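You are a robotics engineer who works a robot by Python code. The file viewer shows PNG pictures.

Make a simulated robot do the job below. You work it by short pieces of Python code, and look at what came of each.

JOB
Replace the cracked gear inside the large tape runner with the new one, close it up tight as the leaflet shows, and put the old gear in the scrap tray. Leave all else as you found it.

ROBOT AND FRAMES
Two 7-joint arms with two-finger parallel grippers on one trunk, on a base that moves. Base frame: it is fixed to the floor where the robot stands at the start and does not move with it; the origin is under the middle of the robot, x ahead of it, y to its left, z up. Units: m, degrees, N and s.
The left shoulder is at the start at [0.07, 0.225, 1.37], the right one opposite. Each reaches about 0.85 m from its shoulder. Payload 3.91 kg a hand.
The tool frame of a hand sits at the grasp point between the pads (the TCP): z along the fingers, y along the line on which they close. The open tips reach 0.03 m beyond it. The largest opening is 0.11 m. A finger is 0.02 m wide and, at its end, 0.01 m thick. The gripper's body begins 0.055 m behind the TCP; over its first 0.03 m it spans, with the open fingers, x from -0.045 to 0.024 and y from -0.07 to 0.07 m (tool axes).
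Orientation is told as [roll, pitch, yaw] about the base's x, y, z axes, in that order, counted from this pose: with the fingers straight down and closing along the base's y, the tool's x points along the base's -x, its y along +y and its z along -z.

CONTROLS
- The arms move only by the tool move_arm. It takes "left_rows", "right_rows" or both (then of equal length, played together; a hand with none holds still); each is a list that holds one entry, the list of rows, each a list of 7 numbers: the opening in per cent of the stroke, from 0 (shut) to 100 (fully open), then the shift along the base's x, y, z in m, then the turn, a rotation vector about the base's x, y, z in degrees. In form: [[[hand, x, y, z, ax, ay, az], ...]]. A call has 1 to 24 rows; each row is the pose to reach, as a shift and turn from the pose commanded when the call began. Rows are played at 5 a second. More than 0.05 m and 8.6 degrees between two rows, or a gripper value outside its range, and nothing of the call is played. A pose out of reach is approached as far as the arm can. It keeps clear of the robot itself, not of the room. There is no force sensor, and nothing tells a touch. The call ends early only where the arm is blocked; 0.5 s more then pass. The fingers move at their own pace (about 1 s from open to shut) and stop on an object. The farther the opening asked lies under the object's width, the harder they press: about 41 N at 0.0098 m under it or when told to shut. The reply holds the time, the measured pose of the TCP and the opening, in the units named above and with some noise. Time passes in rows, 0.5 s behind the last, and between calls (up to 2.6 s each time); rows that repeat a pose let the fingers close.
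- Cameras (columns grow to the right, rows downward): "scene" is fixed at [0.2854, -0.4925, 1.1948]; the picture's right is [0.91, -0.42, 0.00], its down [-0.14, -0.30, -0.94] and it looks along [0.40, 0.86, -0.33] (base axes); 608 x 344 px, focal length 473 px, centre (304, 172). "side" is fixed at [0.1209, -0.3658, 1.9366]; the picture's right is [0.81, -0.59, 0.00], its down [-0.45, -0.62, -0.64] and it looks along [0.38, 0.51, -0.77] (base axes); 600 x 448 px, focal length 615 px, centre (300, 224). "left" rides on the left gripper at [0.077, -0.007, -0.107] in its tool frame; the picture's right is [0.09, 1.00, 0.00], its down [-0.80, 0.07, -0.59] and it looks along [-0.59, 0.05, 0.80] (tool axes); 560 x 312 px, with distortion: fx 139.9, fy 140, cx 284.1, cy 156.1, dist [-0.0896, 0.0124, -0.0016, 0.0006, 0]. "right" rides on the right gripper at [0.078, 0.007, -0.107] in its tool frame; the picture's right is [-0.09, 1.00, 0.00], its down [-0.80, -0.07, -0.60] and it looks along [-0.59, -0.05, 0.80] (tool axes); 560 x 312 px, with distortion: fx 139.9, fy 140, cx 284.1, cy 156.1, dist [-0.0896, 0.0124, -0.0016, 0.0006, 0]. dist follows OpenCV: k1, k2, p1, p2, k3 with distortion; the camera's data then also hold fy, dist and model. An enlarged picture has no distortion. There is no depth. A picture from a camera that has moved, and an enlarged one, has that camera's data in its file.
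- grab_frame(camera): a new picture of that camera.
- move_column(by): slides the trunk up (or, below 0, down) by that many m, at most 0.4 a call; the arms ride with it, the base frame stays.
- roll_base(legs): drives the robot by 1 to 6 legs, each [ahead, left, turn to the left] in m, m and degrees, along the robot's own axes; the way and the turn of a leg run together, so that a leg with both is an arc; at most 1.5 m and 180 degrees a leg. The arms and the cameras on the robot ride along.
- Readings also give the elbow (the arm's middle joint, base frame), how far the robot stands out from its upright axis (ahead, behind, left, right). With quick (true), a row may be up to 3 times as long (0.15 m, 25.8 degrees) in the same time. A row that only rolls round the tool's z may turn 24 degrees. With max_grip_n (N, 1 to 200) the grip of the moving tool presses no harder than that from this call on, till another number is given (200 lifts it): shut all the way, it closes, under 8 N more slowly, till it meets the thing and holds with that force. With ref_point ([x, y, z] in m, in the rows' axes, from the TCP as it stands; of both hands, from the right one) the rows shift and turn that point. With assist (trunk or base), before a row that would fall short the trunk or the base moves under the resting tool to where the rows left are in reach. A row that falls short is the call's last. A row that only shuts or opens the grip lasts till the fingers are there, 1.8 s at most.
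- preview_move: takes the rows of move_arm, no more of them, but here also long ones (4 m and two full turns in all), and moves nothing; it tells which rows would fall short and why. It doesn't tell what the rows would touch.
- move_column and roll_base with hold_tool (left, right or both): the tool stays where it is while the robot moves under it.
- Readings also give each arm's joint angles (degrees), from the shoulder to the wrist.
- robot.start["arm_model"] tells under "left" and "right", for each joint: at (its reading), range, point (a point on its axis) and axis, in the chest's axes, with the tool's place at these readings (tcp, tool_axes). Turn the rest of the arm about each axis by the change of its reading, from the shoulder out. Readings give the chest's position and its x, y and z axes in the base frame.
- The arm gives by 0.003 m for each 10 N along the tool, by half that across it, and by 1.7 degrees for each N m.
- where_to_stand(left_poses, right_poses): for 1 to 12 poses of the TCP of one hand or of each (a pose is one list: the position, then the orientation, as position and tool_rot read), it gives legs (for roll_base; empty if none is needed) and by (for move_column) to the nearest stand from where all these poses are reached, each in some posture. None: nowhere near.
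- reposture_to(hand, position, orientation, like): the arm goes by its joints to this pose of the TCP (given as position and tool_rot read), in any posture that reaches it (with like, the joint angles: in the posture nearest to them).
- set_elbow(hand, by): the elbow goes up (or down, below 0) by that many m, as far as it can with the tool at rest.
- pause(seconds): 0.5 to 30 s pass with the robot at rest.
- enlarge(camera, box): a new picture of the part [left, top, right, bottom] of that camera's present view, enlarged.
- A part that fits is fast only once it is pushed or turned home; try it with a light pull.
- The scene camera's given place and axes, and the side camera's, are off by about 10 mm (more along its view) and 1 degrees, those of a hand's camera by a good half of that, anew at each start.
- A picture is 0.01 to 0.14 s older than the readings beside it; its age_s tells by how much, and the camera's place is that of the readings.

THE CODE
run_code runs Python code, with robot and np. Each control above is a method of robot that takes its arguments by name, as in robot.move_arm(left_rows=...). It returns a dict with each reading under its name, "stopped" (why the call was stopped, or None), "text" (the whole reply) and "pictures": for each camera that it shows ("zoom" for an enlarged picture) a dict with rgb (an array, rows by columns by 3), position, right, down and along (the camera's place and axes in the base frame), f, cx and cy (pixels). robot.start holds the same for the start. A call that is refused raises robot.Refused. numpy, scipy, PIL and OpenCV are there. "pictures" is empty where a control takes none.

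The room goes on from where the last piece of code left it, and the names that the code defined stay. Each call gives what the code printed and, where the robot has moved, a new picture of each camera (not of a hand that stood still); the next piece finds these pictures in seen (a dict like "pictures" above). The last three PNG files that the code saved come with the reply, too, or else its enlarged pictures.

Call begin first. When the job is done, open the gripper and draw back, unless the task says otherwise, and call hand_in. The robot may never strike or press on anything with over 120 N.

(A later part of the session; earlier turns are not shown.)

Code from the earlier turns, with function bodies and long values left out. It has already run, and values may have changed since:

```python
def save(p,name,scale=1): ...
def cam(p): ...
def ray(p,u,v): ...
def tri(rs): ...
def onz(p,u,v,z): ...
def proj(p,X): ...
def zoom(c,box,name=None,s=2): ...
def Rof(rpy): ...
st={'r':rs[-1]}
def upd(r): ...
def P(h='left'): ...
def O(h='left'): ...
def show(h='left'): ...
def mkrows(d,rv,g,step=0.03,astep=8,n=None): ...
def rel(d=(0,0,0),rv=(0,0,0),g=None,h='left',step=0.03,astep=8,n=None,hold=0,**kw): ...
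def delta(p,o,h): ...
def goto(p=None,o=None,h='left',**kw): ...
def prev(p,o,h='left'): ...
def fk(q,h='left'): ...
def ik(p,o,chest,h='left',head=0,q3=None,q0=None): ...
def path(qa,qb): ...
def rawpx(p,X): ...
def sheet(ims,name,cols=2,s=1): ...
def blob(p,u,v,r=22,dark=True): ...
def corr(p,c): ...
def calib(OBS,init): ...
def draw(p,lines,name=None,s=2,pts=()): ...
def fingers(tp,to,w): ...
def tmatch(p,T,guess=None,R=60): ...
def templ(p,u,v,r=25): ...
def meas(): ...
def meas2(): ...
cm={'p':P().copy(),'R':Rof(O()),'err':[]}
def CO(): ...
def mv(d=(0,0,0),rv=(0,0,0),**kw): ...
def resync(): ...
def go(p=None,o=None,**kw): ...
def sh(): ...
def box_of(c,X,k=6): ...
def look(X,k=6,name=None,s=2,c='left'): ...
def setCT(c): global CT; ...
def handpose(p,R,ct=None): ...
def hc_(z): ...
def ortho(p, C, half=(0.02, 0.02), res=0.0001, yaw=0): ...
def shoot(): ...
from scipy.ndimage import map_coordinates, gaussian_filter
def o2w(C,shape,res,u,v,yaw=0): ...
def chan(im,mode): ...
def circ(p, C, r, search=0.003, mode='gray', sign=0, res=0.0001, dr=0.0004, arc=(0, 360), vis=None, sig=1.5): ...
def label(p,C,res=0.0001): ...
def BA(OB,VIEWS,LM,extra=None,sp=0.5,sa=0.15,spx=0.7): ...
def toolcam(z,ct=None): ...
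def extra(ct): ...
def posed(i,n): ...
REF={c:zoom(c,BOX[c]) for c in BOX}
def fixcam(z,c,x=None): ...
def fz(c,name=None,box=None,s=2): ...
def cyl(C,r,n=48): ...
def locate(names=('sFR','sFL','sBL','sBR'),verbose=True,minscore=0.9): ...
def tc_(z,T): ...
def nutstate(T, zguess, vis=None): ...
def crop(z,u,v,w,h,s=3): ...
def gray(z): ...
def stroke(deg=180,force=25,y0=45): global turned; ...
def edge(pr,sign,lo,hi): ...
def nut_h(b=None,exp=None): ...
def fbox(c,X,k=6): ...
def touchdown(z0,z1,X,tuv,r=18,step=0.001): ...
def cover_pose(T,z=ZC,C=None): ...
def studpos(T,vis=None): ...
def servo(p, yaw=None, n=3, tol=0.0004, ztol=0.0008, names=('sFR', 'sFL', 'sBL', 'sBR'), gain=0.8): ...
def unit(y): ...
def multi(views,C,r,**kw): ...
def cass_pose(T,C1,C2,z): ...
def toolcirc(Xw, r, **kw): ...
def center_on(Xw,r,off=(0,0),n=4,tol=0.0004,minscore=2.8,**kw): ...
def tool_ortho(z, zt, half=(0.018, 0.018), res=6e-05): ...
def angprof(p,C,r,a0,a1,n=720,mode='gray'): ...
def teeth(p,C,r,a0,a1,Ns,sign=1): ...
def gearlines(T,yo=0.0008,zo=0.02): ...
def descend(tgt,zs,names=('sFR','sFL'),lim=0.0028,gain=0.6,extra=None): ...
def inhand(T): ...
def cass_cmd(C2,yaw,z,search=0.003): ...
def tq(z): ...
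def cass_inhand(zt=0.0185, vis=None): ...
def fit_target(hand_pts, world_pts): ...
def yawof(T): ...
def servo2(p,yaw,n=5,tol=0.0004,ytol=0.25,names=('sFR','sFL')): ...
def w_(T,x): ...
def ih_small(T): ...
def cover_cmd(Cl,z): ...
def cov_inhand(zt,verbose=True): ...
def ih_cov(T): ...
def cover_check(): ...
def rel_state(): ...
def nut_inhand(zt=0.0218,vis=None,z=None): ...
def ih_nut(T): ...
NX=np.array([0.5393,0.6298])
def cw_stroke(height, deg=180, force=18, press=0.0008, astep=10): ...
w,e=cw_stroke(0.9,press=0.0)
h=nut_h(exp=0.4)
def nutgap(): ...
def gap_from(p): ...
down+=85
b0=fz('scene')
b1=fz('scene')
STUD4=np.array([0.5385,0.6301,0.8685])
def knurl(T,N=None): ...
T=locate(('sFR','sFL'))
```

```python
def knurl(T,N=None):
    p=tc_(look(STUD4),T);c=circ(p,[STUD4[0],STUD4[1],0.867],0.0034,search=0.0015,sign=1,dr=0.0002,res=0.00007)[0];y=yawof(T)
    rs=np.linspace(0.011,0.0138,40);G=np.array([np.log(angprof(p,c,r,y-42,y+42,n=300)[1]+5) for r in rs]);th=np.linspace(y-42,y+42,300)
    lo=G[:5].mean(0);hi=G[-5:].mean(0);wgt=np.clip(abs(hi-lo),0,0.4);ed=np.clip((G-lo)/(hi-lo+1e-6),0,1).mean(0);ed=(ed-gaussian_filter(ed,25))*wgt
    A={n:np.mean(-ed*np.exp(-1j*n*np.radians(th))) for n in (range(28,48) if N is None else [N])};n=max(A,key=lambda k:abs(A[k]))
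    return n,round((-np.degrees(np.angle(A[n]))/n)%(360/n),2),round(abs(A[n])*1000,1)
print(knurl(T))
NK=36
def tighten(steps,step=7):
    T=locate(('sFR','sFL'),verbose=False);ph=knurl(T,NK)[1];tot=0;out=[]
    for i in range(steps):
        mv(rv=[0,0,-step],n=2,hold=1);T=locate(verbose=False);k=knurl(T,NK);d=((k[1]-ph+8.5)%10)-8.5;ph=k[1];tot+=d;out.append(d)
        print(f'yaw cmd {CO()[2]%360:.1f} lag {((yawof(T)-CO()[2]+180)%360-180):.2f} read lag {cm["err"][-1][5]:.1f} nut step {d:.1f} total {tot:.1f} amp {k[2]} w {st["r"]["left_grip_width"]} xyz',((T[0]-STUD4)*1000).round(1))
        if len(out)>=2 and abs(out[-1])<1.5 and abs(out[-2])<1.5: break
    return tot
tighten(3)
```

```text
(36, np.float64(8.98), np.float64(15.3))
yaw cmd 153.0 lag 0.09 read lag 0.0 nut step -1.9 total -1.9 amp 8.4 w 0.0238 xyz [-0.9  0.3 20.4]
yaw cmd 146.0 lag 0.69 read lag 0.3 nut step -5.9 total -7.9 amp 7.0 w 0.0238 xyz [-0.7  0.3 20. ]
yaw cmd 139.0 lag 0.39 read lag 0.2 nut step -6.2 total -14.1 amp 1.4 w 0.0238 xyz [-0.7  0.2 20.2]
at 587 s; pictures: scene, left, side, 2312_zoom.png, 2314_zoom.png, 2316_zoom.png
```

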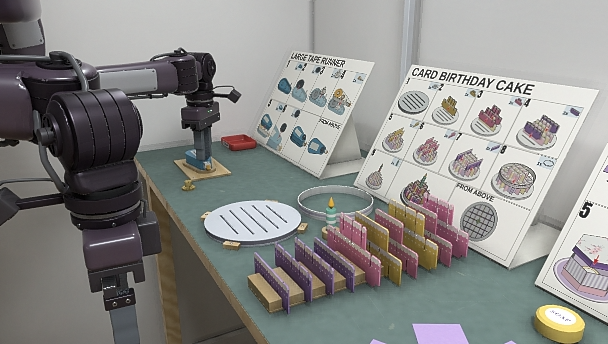

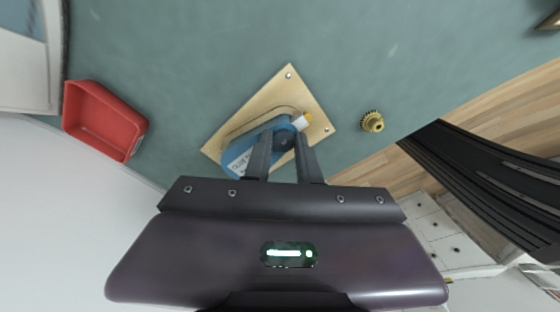

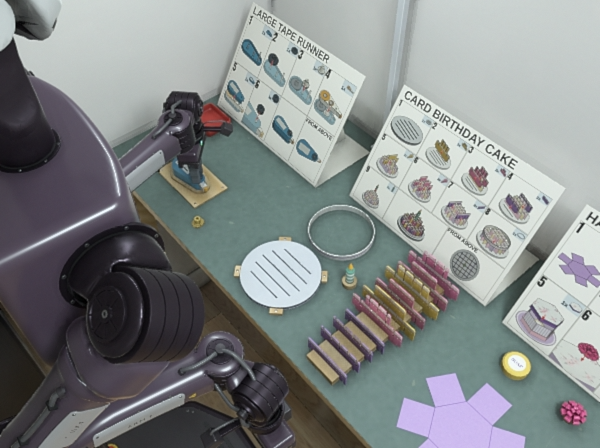

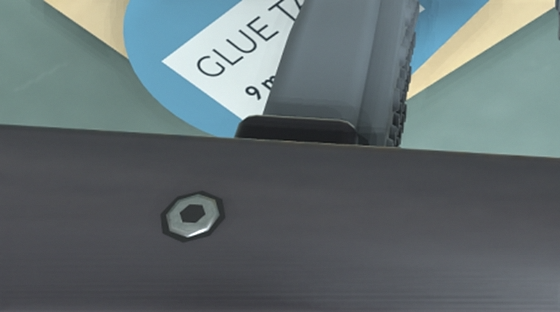

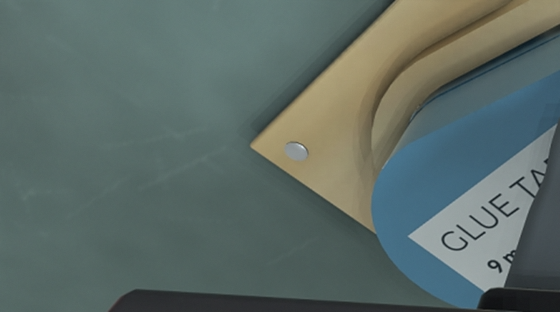

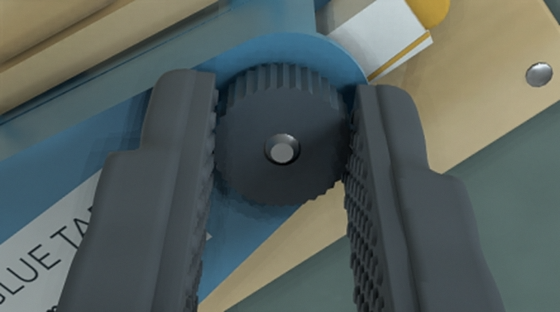

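```python
def strip(T):
    # unwrap the nut's near side (camera side) and far rim, against WORLD angle
    p=tc_(look(STUD4),T);c=circ(p,[STUD4[0],STUD4[1],0.867],0.0034,search=0.0015,sign=1,dr=0.0002,res=0.00007)[0]
    return p,c
def unwrap(p,c,a0,a1):
    rows=[angprof(p,[c[0],c[1],z],0.0123,a0,a1,n=900)[1] for z in np.linspace(0.8575,0.869,46)]
    A=np.array(rows);A=A-gaussian_filter(A,(0,40));A=np.clip(128+A*9,0,255).astype(np.uint8);A[0]=255
    return np.stack([A]*3,-1)
def stepwatch(n,step=3):
    y0=CO()[2]%360;S=[];T=locate(verbose=False);S.append(strip(T))
    for i in range(n):
        mv(rv=[0,0,-step],n=1,hold=1);T=locate(verbose=False);S.append(strip(T))
        print(f'yaw cmd {CO()[2]%360:.1f} lag {((yawof(T)-CO()[2]+180)%360-180):.2f} read lag {cm["err"][-1][5]:.1f} w {st["r"]["left_grip_width"]}',((T[0]-STUD4)*1000).round(1))
    ym=y0-n*step/2+180;sheet([unwrap(p,c,ym-45,ym+45) for p,c in S],'a.png',cols=1,s=1.3)
stepwatch(6)
```

```text
yaw cmd 136.0 lag 0.47 read lag 0.3 w 0.0238 [-0.7  0.2 20.1]
yaw cmd 133.0 lag 0.33 read lag 0.1 w 0.0238 [-0.7  0.2 20. ]
yaw cmd 130.0 lag 0.40 read lag 0.4 w 0.0237 [-0.6  0.1 20. ]
yaw cmd 127.0 lag 0.53 read lag 0.4 w 0.0237 [-0.6  0.2 19.9]
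yaw cmd 124.0 lag 0.53 read lag 0.3 w 0.0237 [-0.6  0.2 20. ]
yaw cmd 121.0 lag 0.60 read lag 0.3 w 0.0237 [-0.6  0.3 20.1]
at 590 s; pictures: scene, left, side, a.png
```

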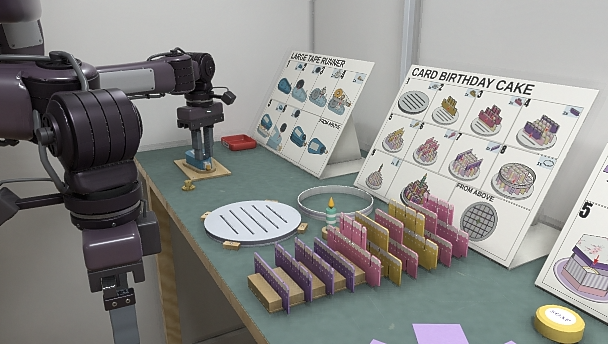

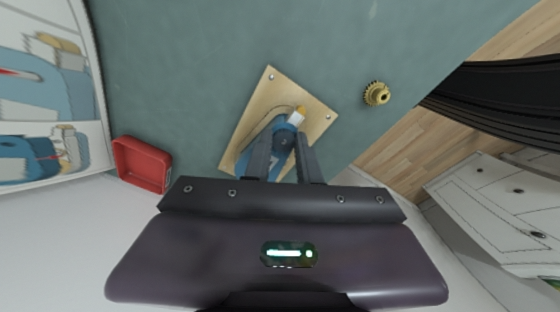

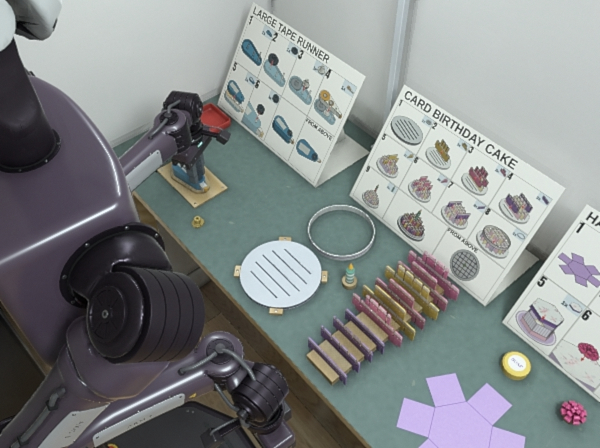

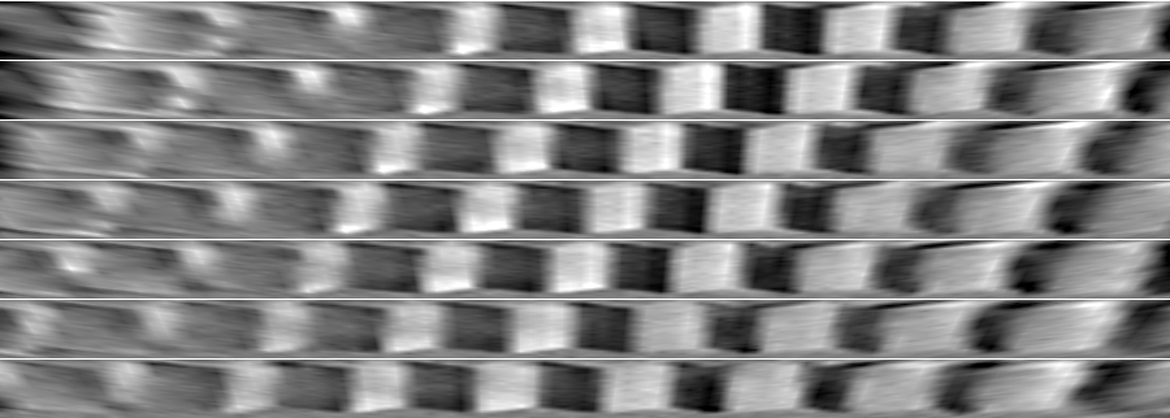

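```python
def sphase(p,c,ym):
    g=np.mean([angprof(p,[c[0],c[1],z],0.0123,ym-20,ym+20,n=400)[1] for z in np.linspace(0.860,0.865,8)],0);th=np.radians(np.linspace(ym-20,ym+20,400))
    g=g-np.polyval(np.polyfit(th,g,2),th);return np.mean(g*np.hanning(400)*np.exp(-36j*th))
def stepwatch(n,step=4,stop=True):
    y0=CO()[2]%360;S=[];T=locate(verbose=False);S.append(strip(T));ds=[]
    for i in range(n):
        mv(rv=[0,0,-step],n=1,hold=1);T=locate(verbose=False);S.append(strip(T));ym=CO()[2]%360+180+step/2
        d=-np.degrees(np.angle(sphase(*S[-1],ym)/sphase(*S[-2],ym)))/36;d=(d+7)%10-7;ds.append(d)
        print(f'yaw cmd {CO()[2]%360:.1f} nut step {d:.1f} lag {((yawof(T)-CO()[2]+180)%360-180):.2f} read lag {cm["err"][-1][5]:.1f} w {st["r"]["left_grip_width"]}',((T[0]-STUD4)*1000).round(1))
        if stop and len(ds)>=2 and abs(ds[-1])<0.8 and abs(ds[-2])<0.8: break
    ym=CO()[2]%360+180+step*3;sheet([unwrap(p,c,ym-45,ym+45) for p,c in S[-7:]],'a.png',cols=1,s=1.3);print('nut total',round(sum(ds),1))
stepwatch(12);fz('scene','b.png');
```

```text
yaw cmd 117.0 nut step -3.5 lag 0.82 read lag 0.4 w 0.0237 [-0.6  0.3 20. ]
yaw cmd 113.0 nut step -3.6 lag 0.76 read lag 0.4 w 0.0238 [-0.7  0.4 20.2]
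yaw cmd 109.0 nut step -3.6 lag 0.89 read lag 0.4 w 0.0233 [-0.6  0.3 20.1]
yaw cmd 105.0 nut step -4.1 lag 0.58 read lag 0.3 w 0.0233 [-0.5  0.7 19.8]
yaw cmd 101.0 nut step -3.3 lag 0.97 read lag 0.5 w 0.0239 [-0.5  0.8 19.9]
yaw cmd 97.0 nut step -3.9 lag 0.78 read lag 0.4 w 0.0239 [-0.4  0.9 19.9]
yaw cmd 93.0 nut step -1.6 lag 0.44 read lag 0.4 w 0.0239 [-0.6  1.4 20.1]
yaw cmd 89.0 nut step -0.2 lag 0.39 read lag 0.3 w 0.0242 [-0.4  1.5 20.1]
yaw cmd 85.0 nut step 1.2 lag 0.78 read lag 0.4 w 0.0243 [-0.2  1.3 20. ]
yaw cmd 81.0 nut step -0.0 lag 0.76 read lag 0.4 w 0.0242 [-0.2  0.9 20.1]
yaw cmd 77.0 nut step 0.1 lag 0.25 read lag 0.1 w 0.0241 [-0.2  0.6 19.8]
nut total -22.4
at 596 s; pictures: scene, left, side, a.png, b.png
```

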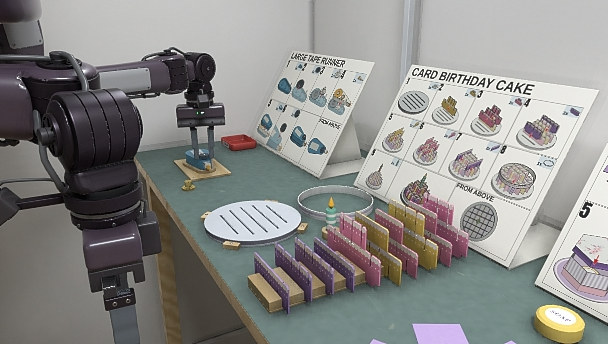

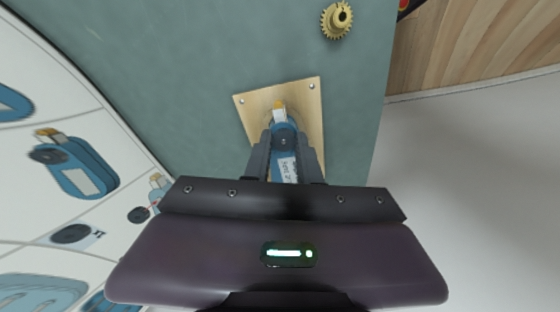

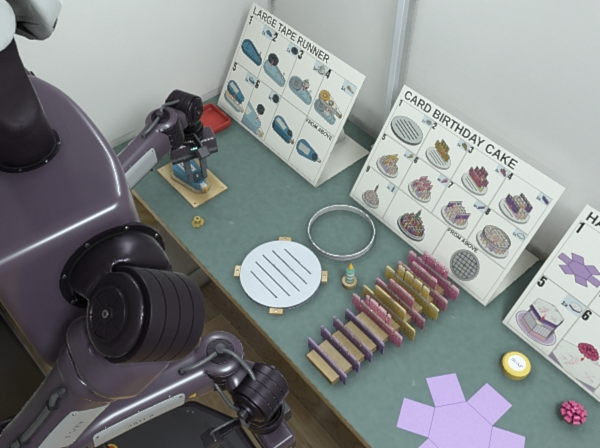

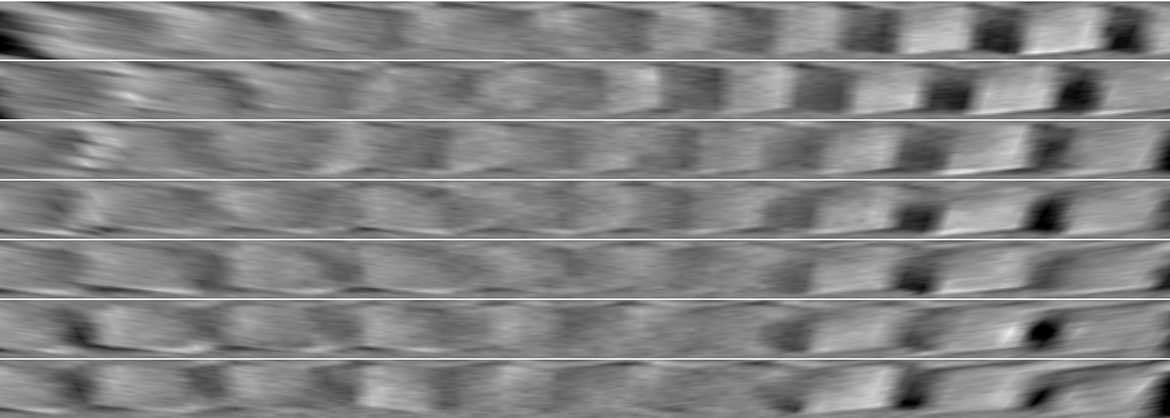

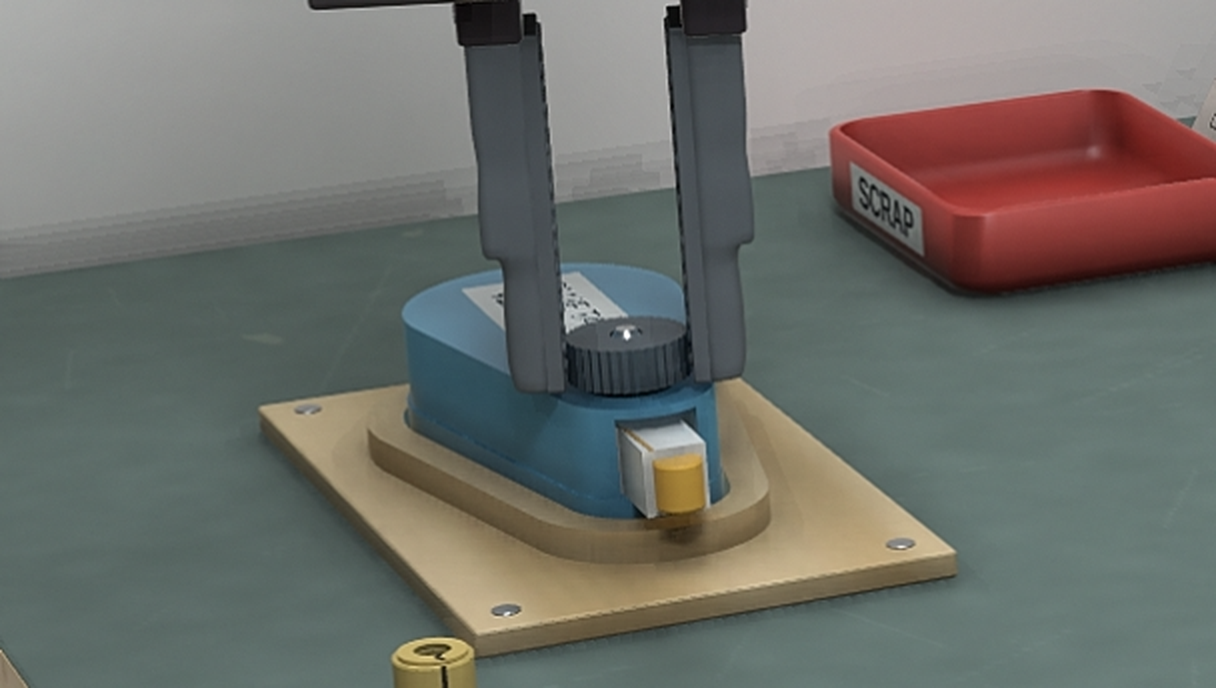

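```python
mv(rv=[0,0,0.8]);mv(g=33,hold=1);mv(rv=[0,0,145-CO()[2]%360],astep=15,hold=1)
T=locate();s=circ(tc_(look(STUD4),T),STUD4,0.00198,search=0.0015,sign=-1,dr=0.0002,res=0.00005,sig=2)[0];print(s,'nut top',nutgap())
T=servo([s[0],s[1],0.8888],n=4,tol=0.0004)
mv(g=0,max_grip_n=30,hold=2);mv([0,0,-0.0008]);stepwatch(8,step=3);fz('scene','b.png');
```

```text
true-cmd [-0.83  1.66  1.54 -0.03  0.   -0.09] {'sFR': np.float64(2.39), 'sFL': np.float64(2.21), 'sBL': np.float64(0.62), 'sBR': np.float64(2.47)} res 0.8
[0.53838207 0.62972562 0.8685    ] nut top 866.97
servo err [ 0.31 -0.24  0.05] true-cmd [-0.63  2.26  1.19] it 4
yaw cmd 142.0 nut step -1.9 lag 0.83 read lag 0.5 w 0.0236 [-0.2 -0.5 20.4]
yaw cmd 139.0 nut step -2.8 lag 0.89 read lag 0.8 w 0.0239 [-0.2 -0.5 20.4]
yaw cmd 136.0 nut step -0.2 lag 0.76 read lag 0.6 w 0.0239 [ 0.3 -1.  20.1]
yaw cmd 133.0 nut step -0.2 lag 0.76 read lag 0.5 w 0.0236 [ 0.6 -1.4 20. ]
nut total -5.1
at 605 s; pictures: scene, left, side, a.png, b.png
```

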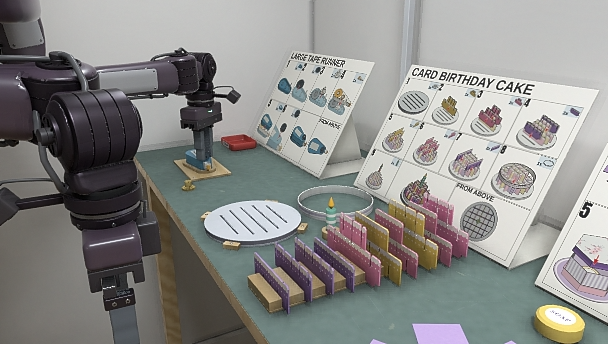

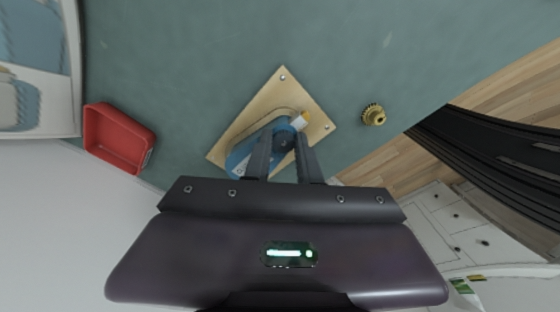

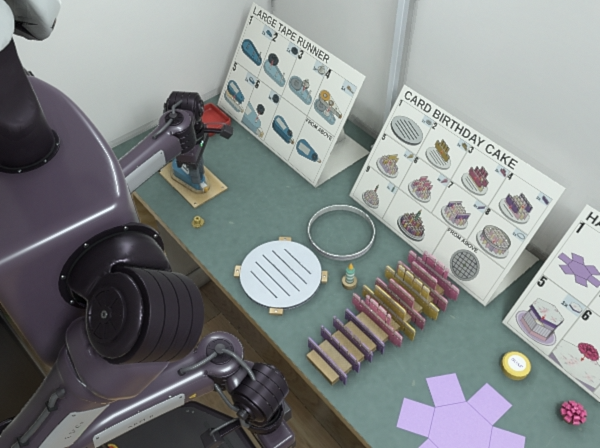

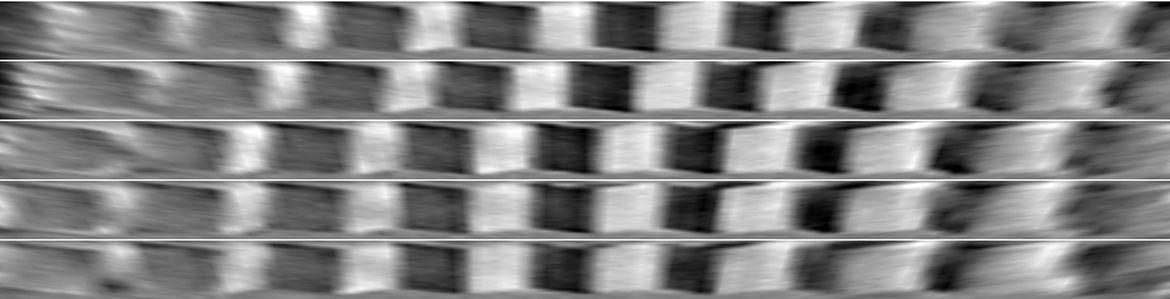

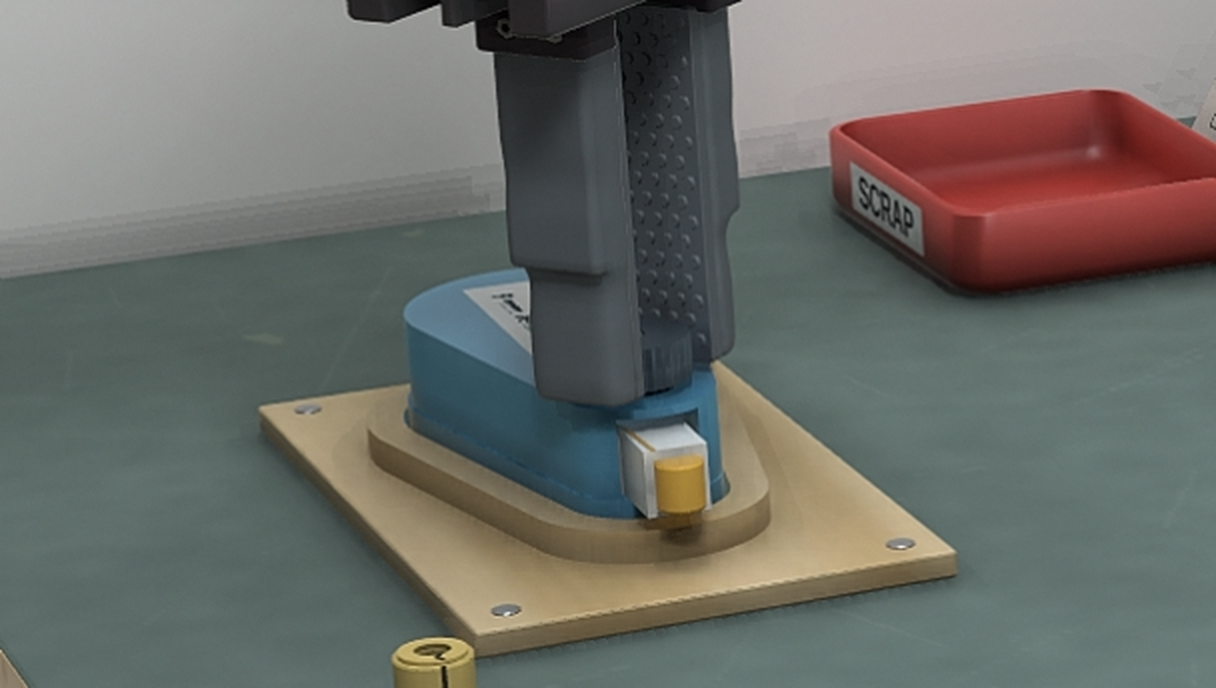

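```python
stepwatch(5,step=3,stop=False);fz('scene','b.png');
```

```text
yaw cmd 130.0 nut step -0.1 lag 0.82 read lag 0.3 w 0.0235 [ 0.6 -1.6 20.1]
yaw cmd 127.0 nut step -0.3 lag 0.58 read lag 0.3 w 0.0235 [ 0.5 -1.6 19.8]
yaw cmd 124.0 nut step -0.1 lag 0.40 read lag 0.4 w 0.0237 [ 0.3 -1.5 19.7]
yaw cmd 121.0 nut step -1.1 lag 0.62 read lag 0.5 w 0.0237 [ 0.3 -1.5 19.6]
yaw cmd 118.0 nut step -2.0 lag 0.84 read lag 0.3 w 0.0237 [ 0.2 -1.5 19.7]
nut total -3.5
at 608 s; pictures: scene, left, side, a.png, b.png
```

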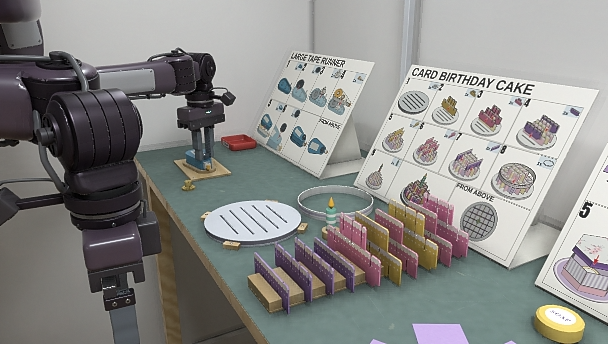

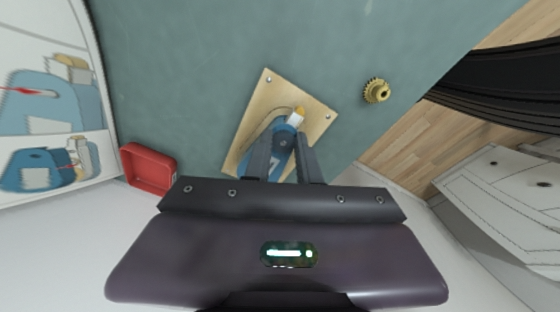

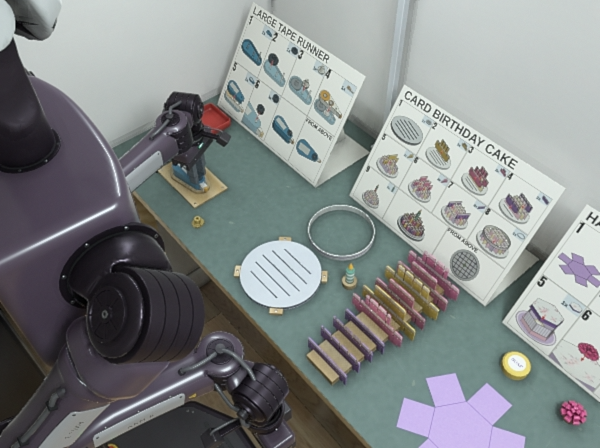

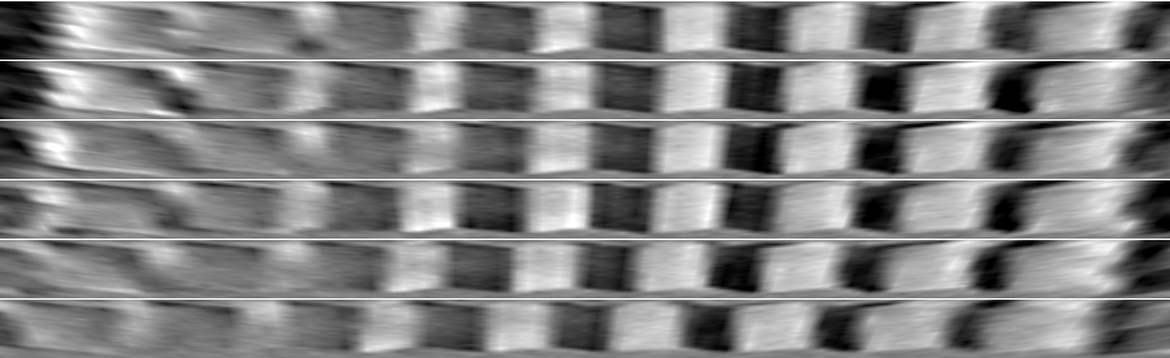

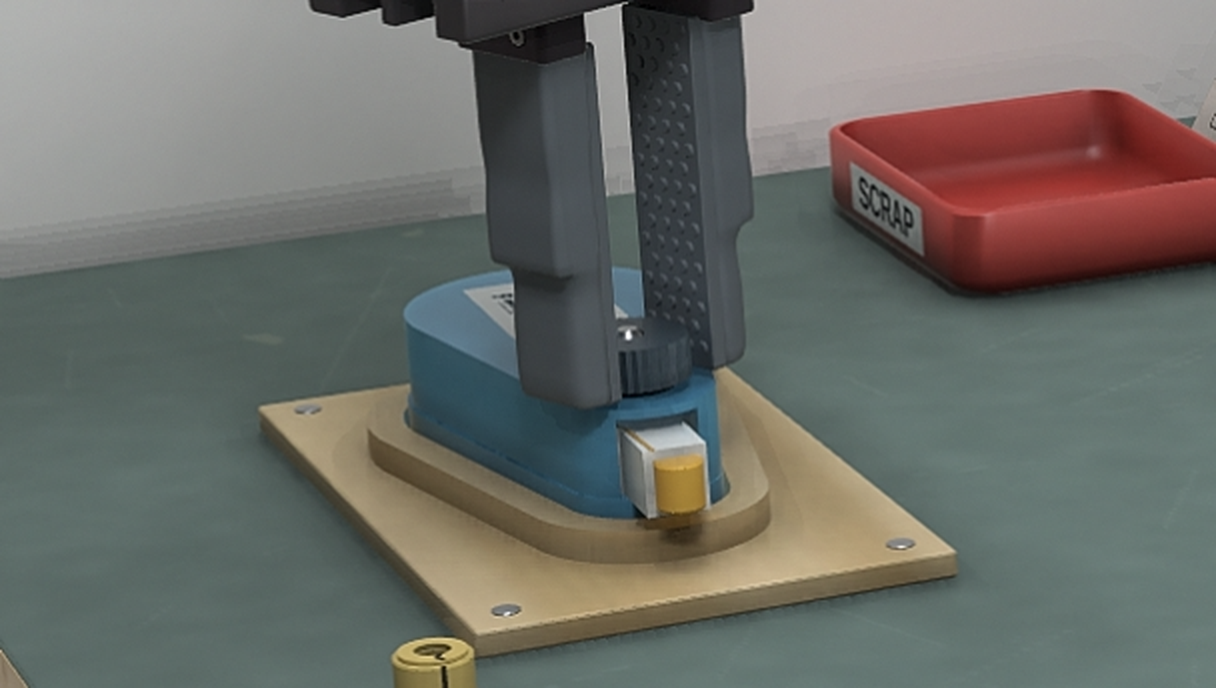

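```python
mv(rv=[0,0,0.8]);mv(g=36,hold=1);mv(rv=[0,0,95-CO()[2]%360],astep=12,hold=1);print('nut top',nutgap())
mv([0,0,0.028],step=0.008)
_,LB,V_=cover_check()
go([0.535,0.694,0.915],94,hold=1);s,hh,big,y,T,v=rel_state()
go([0.56,0.62,0.99],94)
b=fz('scene');s_=fz('side')
sheet([crop(REF['scene'],285,205,130,85,3),crop(b,285,205,130,85,3)],'a.png');save(s_,'b.png',2);save(V_[2][1],'c.png',2)
```

```text
nut top 867.01
true-cmd [-1.07  3.49  2.17  0.08 -0.   -0.14] {'sFR': np.float64(2.37), 'sFL': np.float64(2.23), 'sBL': np.float64(2.08), 'sBR': np.float64(2.38)} res 0.9
true-cmd [ 2.28  2.41  0.79  0.13  0.   -0.07] {'sFR': np.float64(2.35), 'sFL': np.float64(2.24), 'sBL': np.float64(1.94), 'sBR': np.float64(2.16)} res 0.6
true-cmd [-0.41  0.21  1.55  0.01  0.02 -0.02] {'sFR': np.float64(2.27), 'sFL': np.float64(0.8), 'sBL': np.float64(2.0), 'sBR': np.float64(2.54)} res 0.5
l3 [521.05 713.26 856.76] was [520.71 712.84 856.55] [0.05 0.08 0.03]
l4 [546.96 714.67 856.91] was [546.62 714.45 856.64] [0.08 0.07 0.02]
l1 [550.26 658.91 856.78] was [550.25 658.61 856.65] [0.1  0.01 0.1 ]
l2 [524.27 657.5  856.37] was [524.37 656.92 856.59] [0.09 0.09 0.12]
stud [538.3  629.61 868.58] [0.04 0.05 0.03] [1.99 1.99 1.99]
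stud [538.35 629.9 ] 4.5 hole-stud [0.54 0.21] big [535.04 696.  ] yaw 93.34 len 55.65 tcp [535.3  694.83 915.66]
at 620 s; pictures: scene, left, side, a.png, b.png, c.png
```

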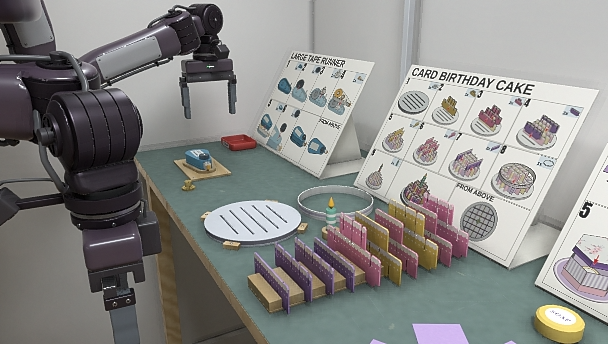

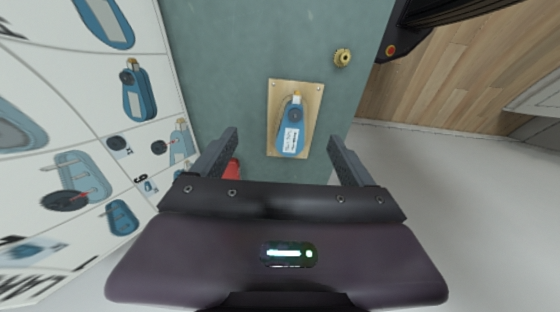

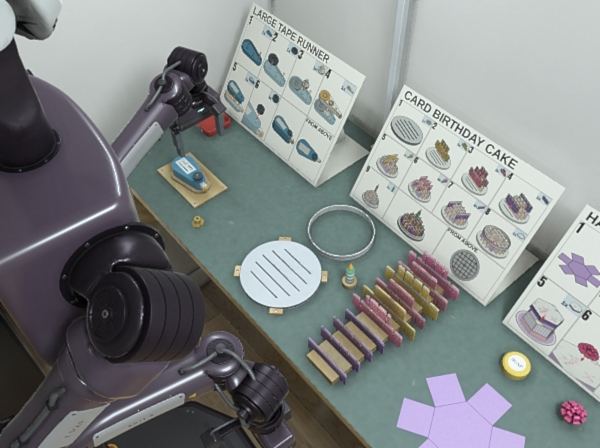

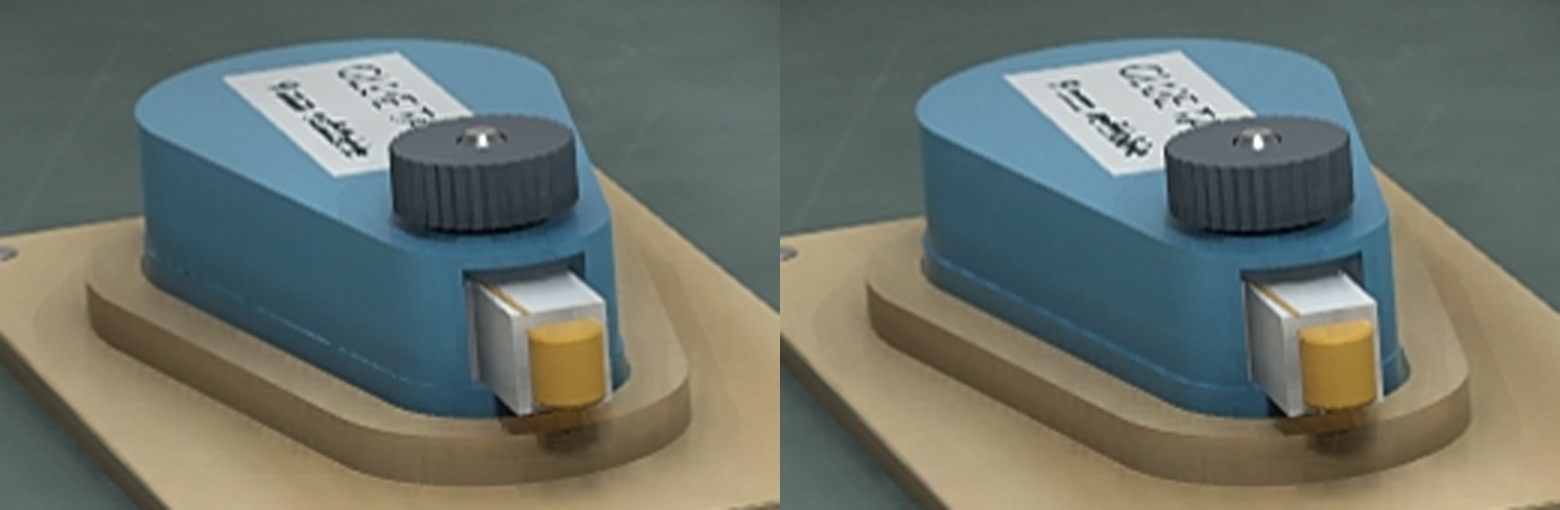

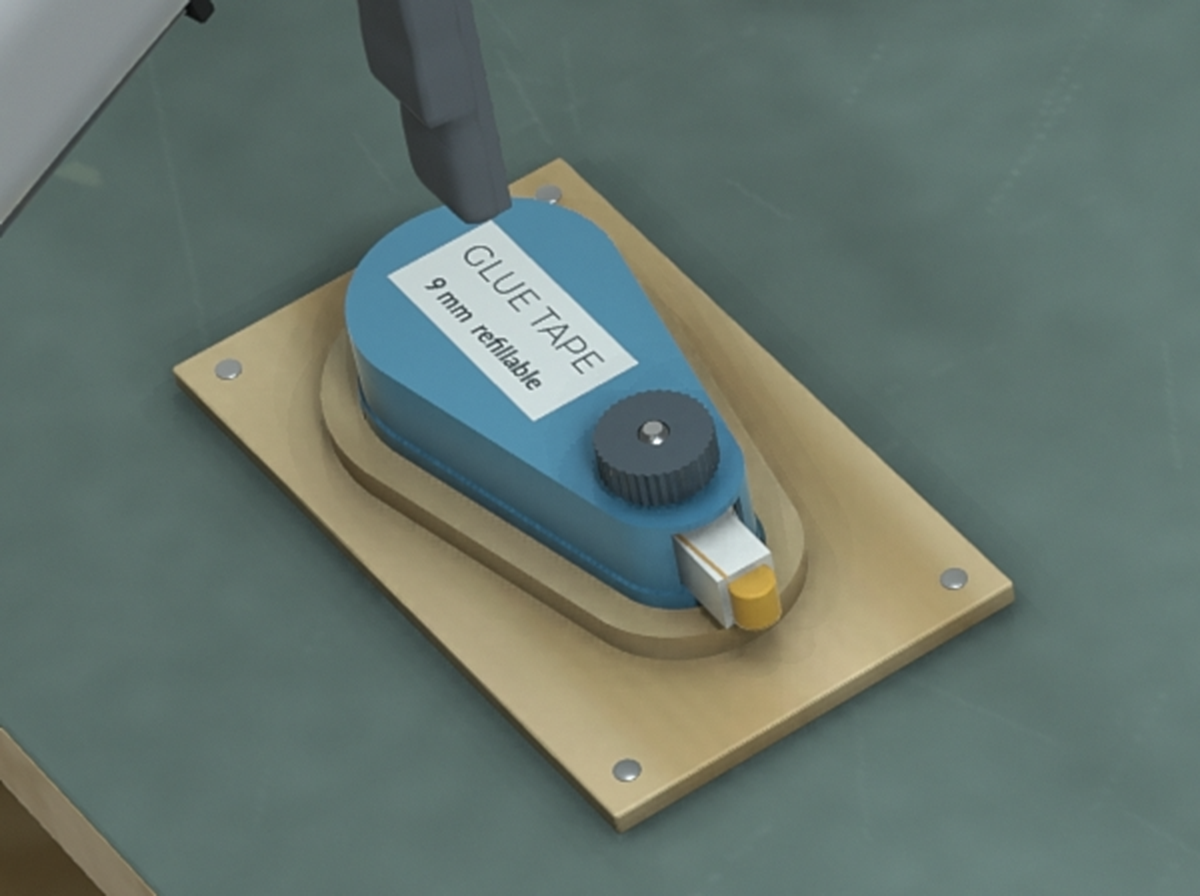

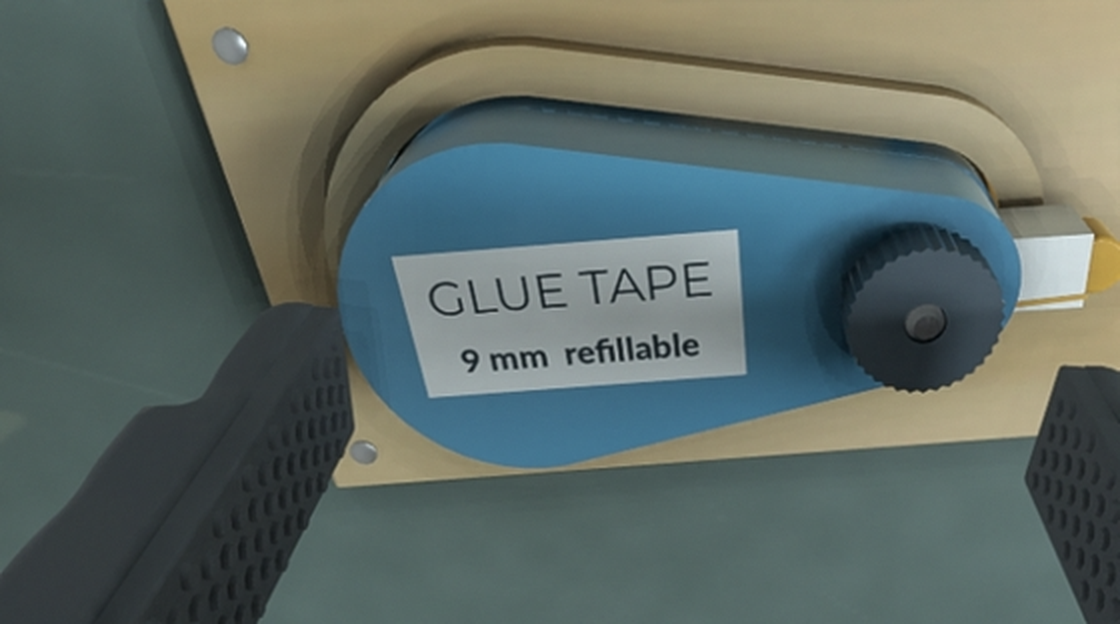

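```python
go([0.475,0.53,0.93],93.7,g=28)
ts=fz('side',box=[160,85,260,160]);tcn=fz('scene',box=[190,115,291,172]);save(ts,'a.png',2);save(tcn,'b.png',2)
```

```text
at 622 s; pictures: scene, left, side, a.png, b.png
```

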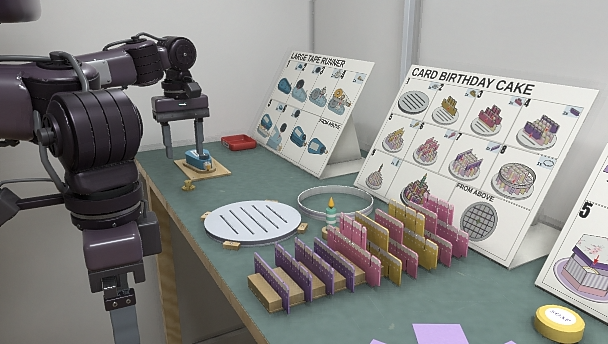

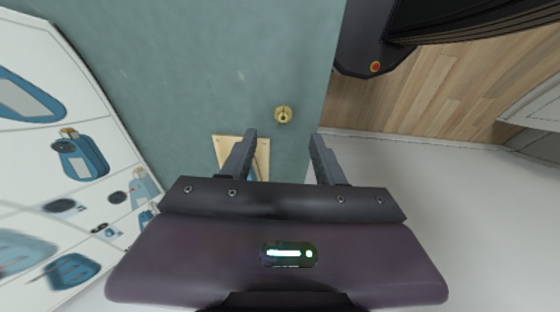

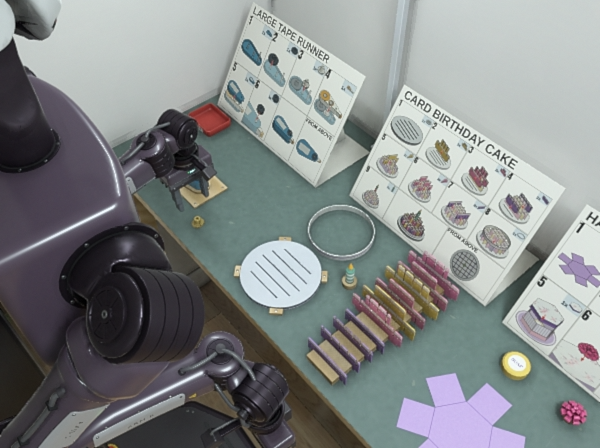

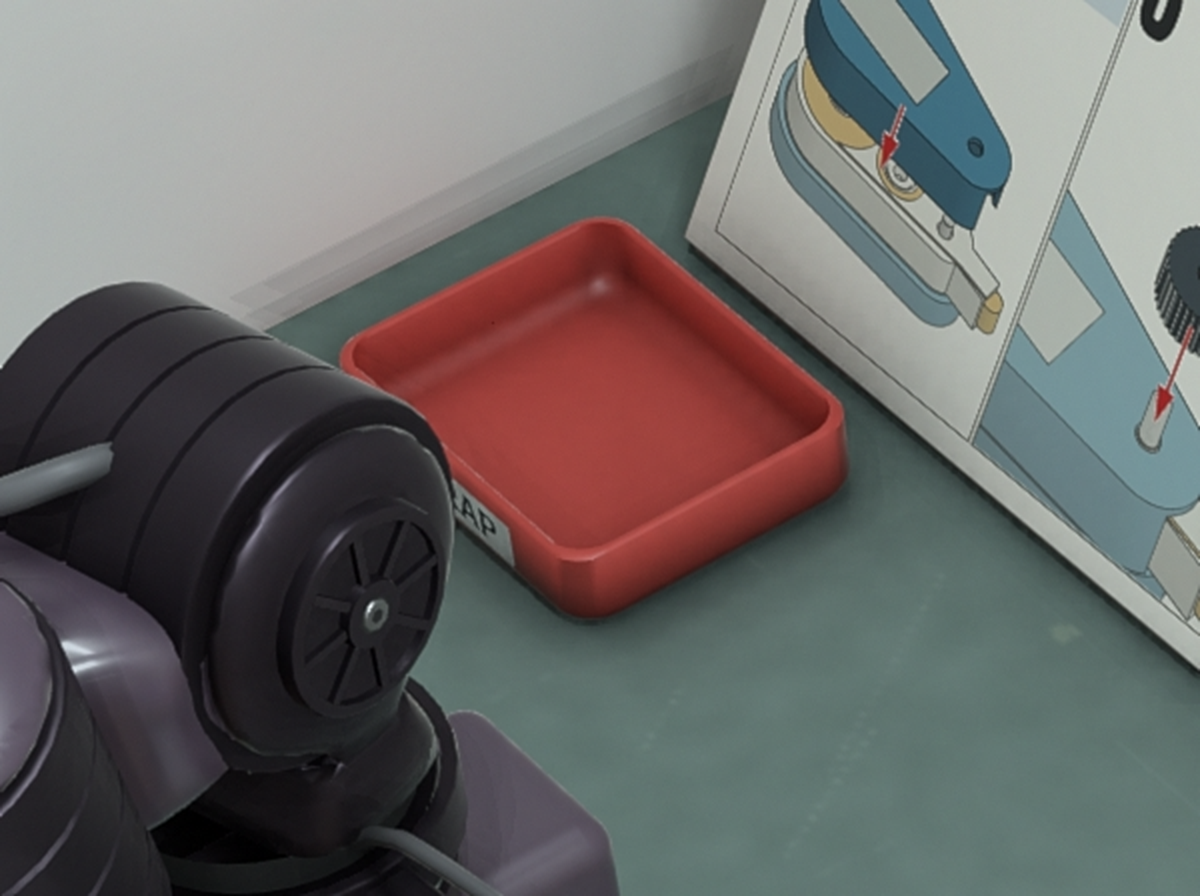

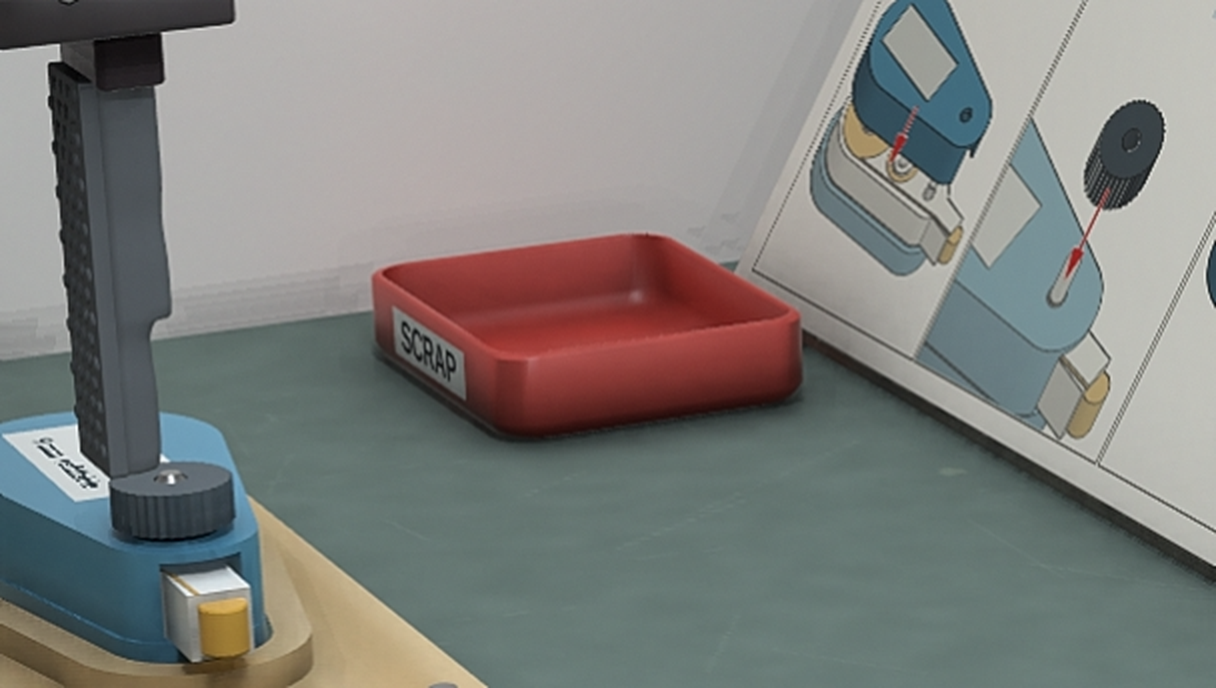

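```python
for a_,b_ in (((605,219),(650,236)),((345,355),(377,275)),((578,558),(503,358)),((842,412),(797,313))):
    print(tri([ray(ts,a_[0]/2,a_[1]/2),ray(tcn,b_[0]/2,b_[1]/2)])[0].round(4),onz(ts,a_[0]/2,a_[1]/2,0.841).round(4))
print('table end',onz(ts,275/2,328/2,0.821).round(3),onz(ts,728/2,97/2,0.821).round(3),'leaflet foot',onz(ts,687/2,243/2,0.821).round(3),onz(ts,600,338,0.821).round(3))
S2_=fixcam(robot.start['pictures']['side'],'side');C2_=fixcam(robot.start['pictures']['scene'],'scene')
print('leaflet top',tri([ray(S2_,254,3),ray(C2_,292,51)]),'skirting',onz(S2_,130,330,0).round(3))
mv(g=26,max_grip_n=200,hold=1);go([0.475,0.53,0.882],step=0.01,hold=1)
d,r_,s,z=toolcirc(np.array([0.475,0.53,0.8405]),0.00345,sign=1,search=0.009,dr=0.0002);print(d,r_,s);assert s>2.4
X_=cm['p']+d;go([X_[0],X_[1],0.860],step=0.005,hold=1)
a=center_on([X_[0],X_[1],0.8405],0.00345,sign=1,search=0.005,dr=0.0002,minscore=2.2,tol=0.0007);sh()
mv(g=0,max_grip_n=12,hold=3);sh();mv([0,0,0.06],step=0.012);look(cm['p']-[0,0,0.025],name='a.png');
```

```text
[0.7188 0.8704 0.8451] [0.7203 0.8751 0.841 ]
[0.6463 0.8662 0.844 ] [0.6472 0.8695 0.841 ]
[0.6516 0.7732 0.8449] [0.654  0.7772 0.841 ]
[0.7257 0.7783 0.8458] [0.7278 0.7834 0.841 ]
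table end [0.648 0.91  0.821] [0.779 0.919 0.821] leaflet foot [0.742 0.878 0.821] [0.755 0.68  0.821]
leaflet top (array([0.88561077, 0.87373697, 1.08874536]), [np.float64(0.0006068898273481338), np.float64(0.0006068898273480937)]) skirting [0.282 0.908 0.   ]
[ 0.00158366 -0.00023798 -0.0415    ] 0.0034414581918613494 3.7933094376245244
centre err [0.19 0.47 0.  ] r 3.42 score 3.73 it 1
t=626.1 cmd=[475.5 530.  860. ] [ 0.   0.  93.7] read-cmd=[-0.6 -0.9 -0.2  0.2 -0.1 -0.2] w=0.0289 q=[-16.4, -3.4, 11.4, 105.8, 8.1, -88.9, 73.8] chz=1.3695
t=628.5 cmd=[475.5 530.  860. ] [ 0.   0.  93.7] read-cmd=[-0.1 -0.4 -0.4  0.2  0.3 -0.1] w=0.0146 q=[-16.0, -3.3, 11.5, 105.4, 8.1, -89.2, 73.7] chz=1.3695
at 631 s; pictures: scene, left, side, a.png
```

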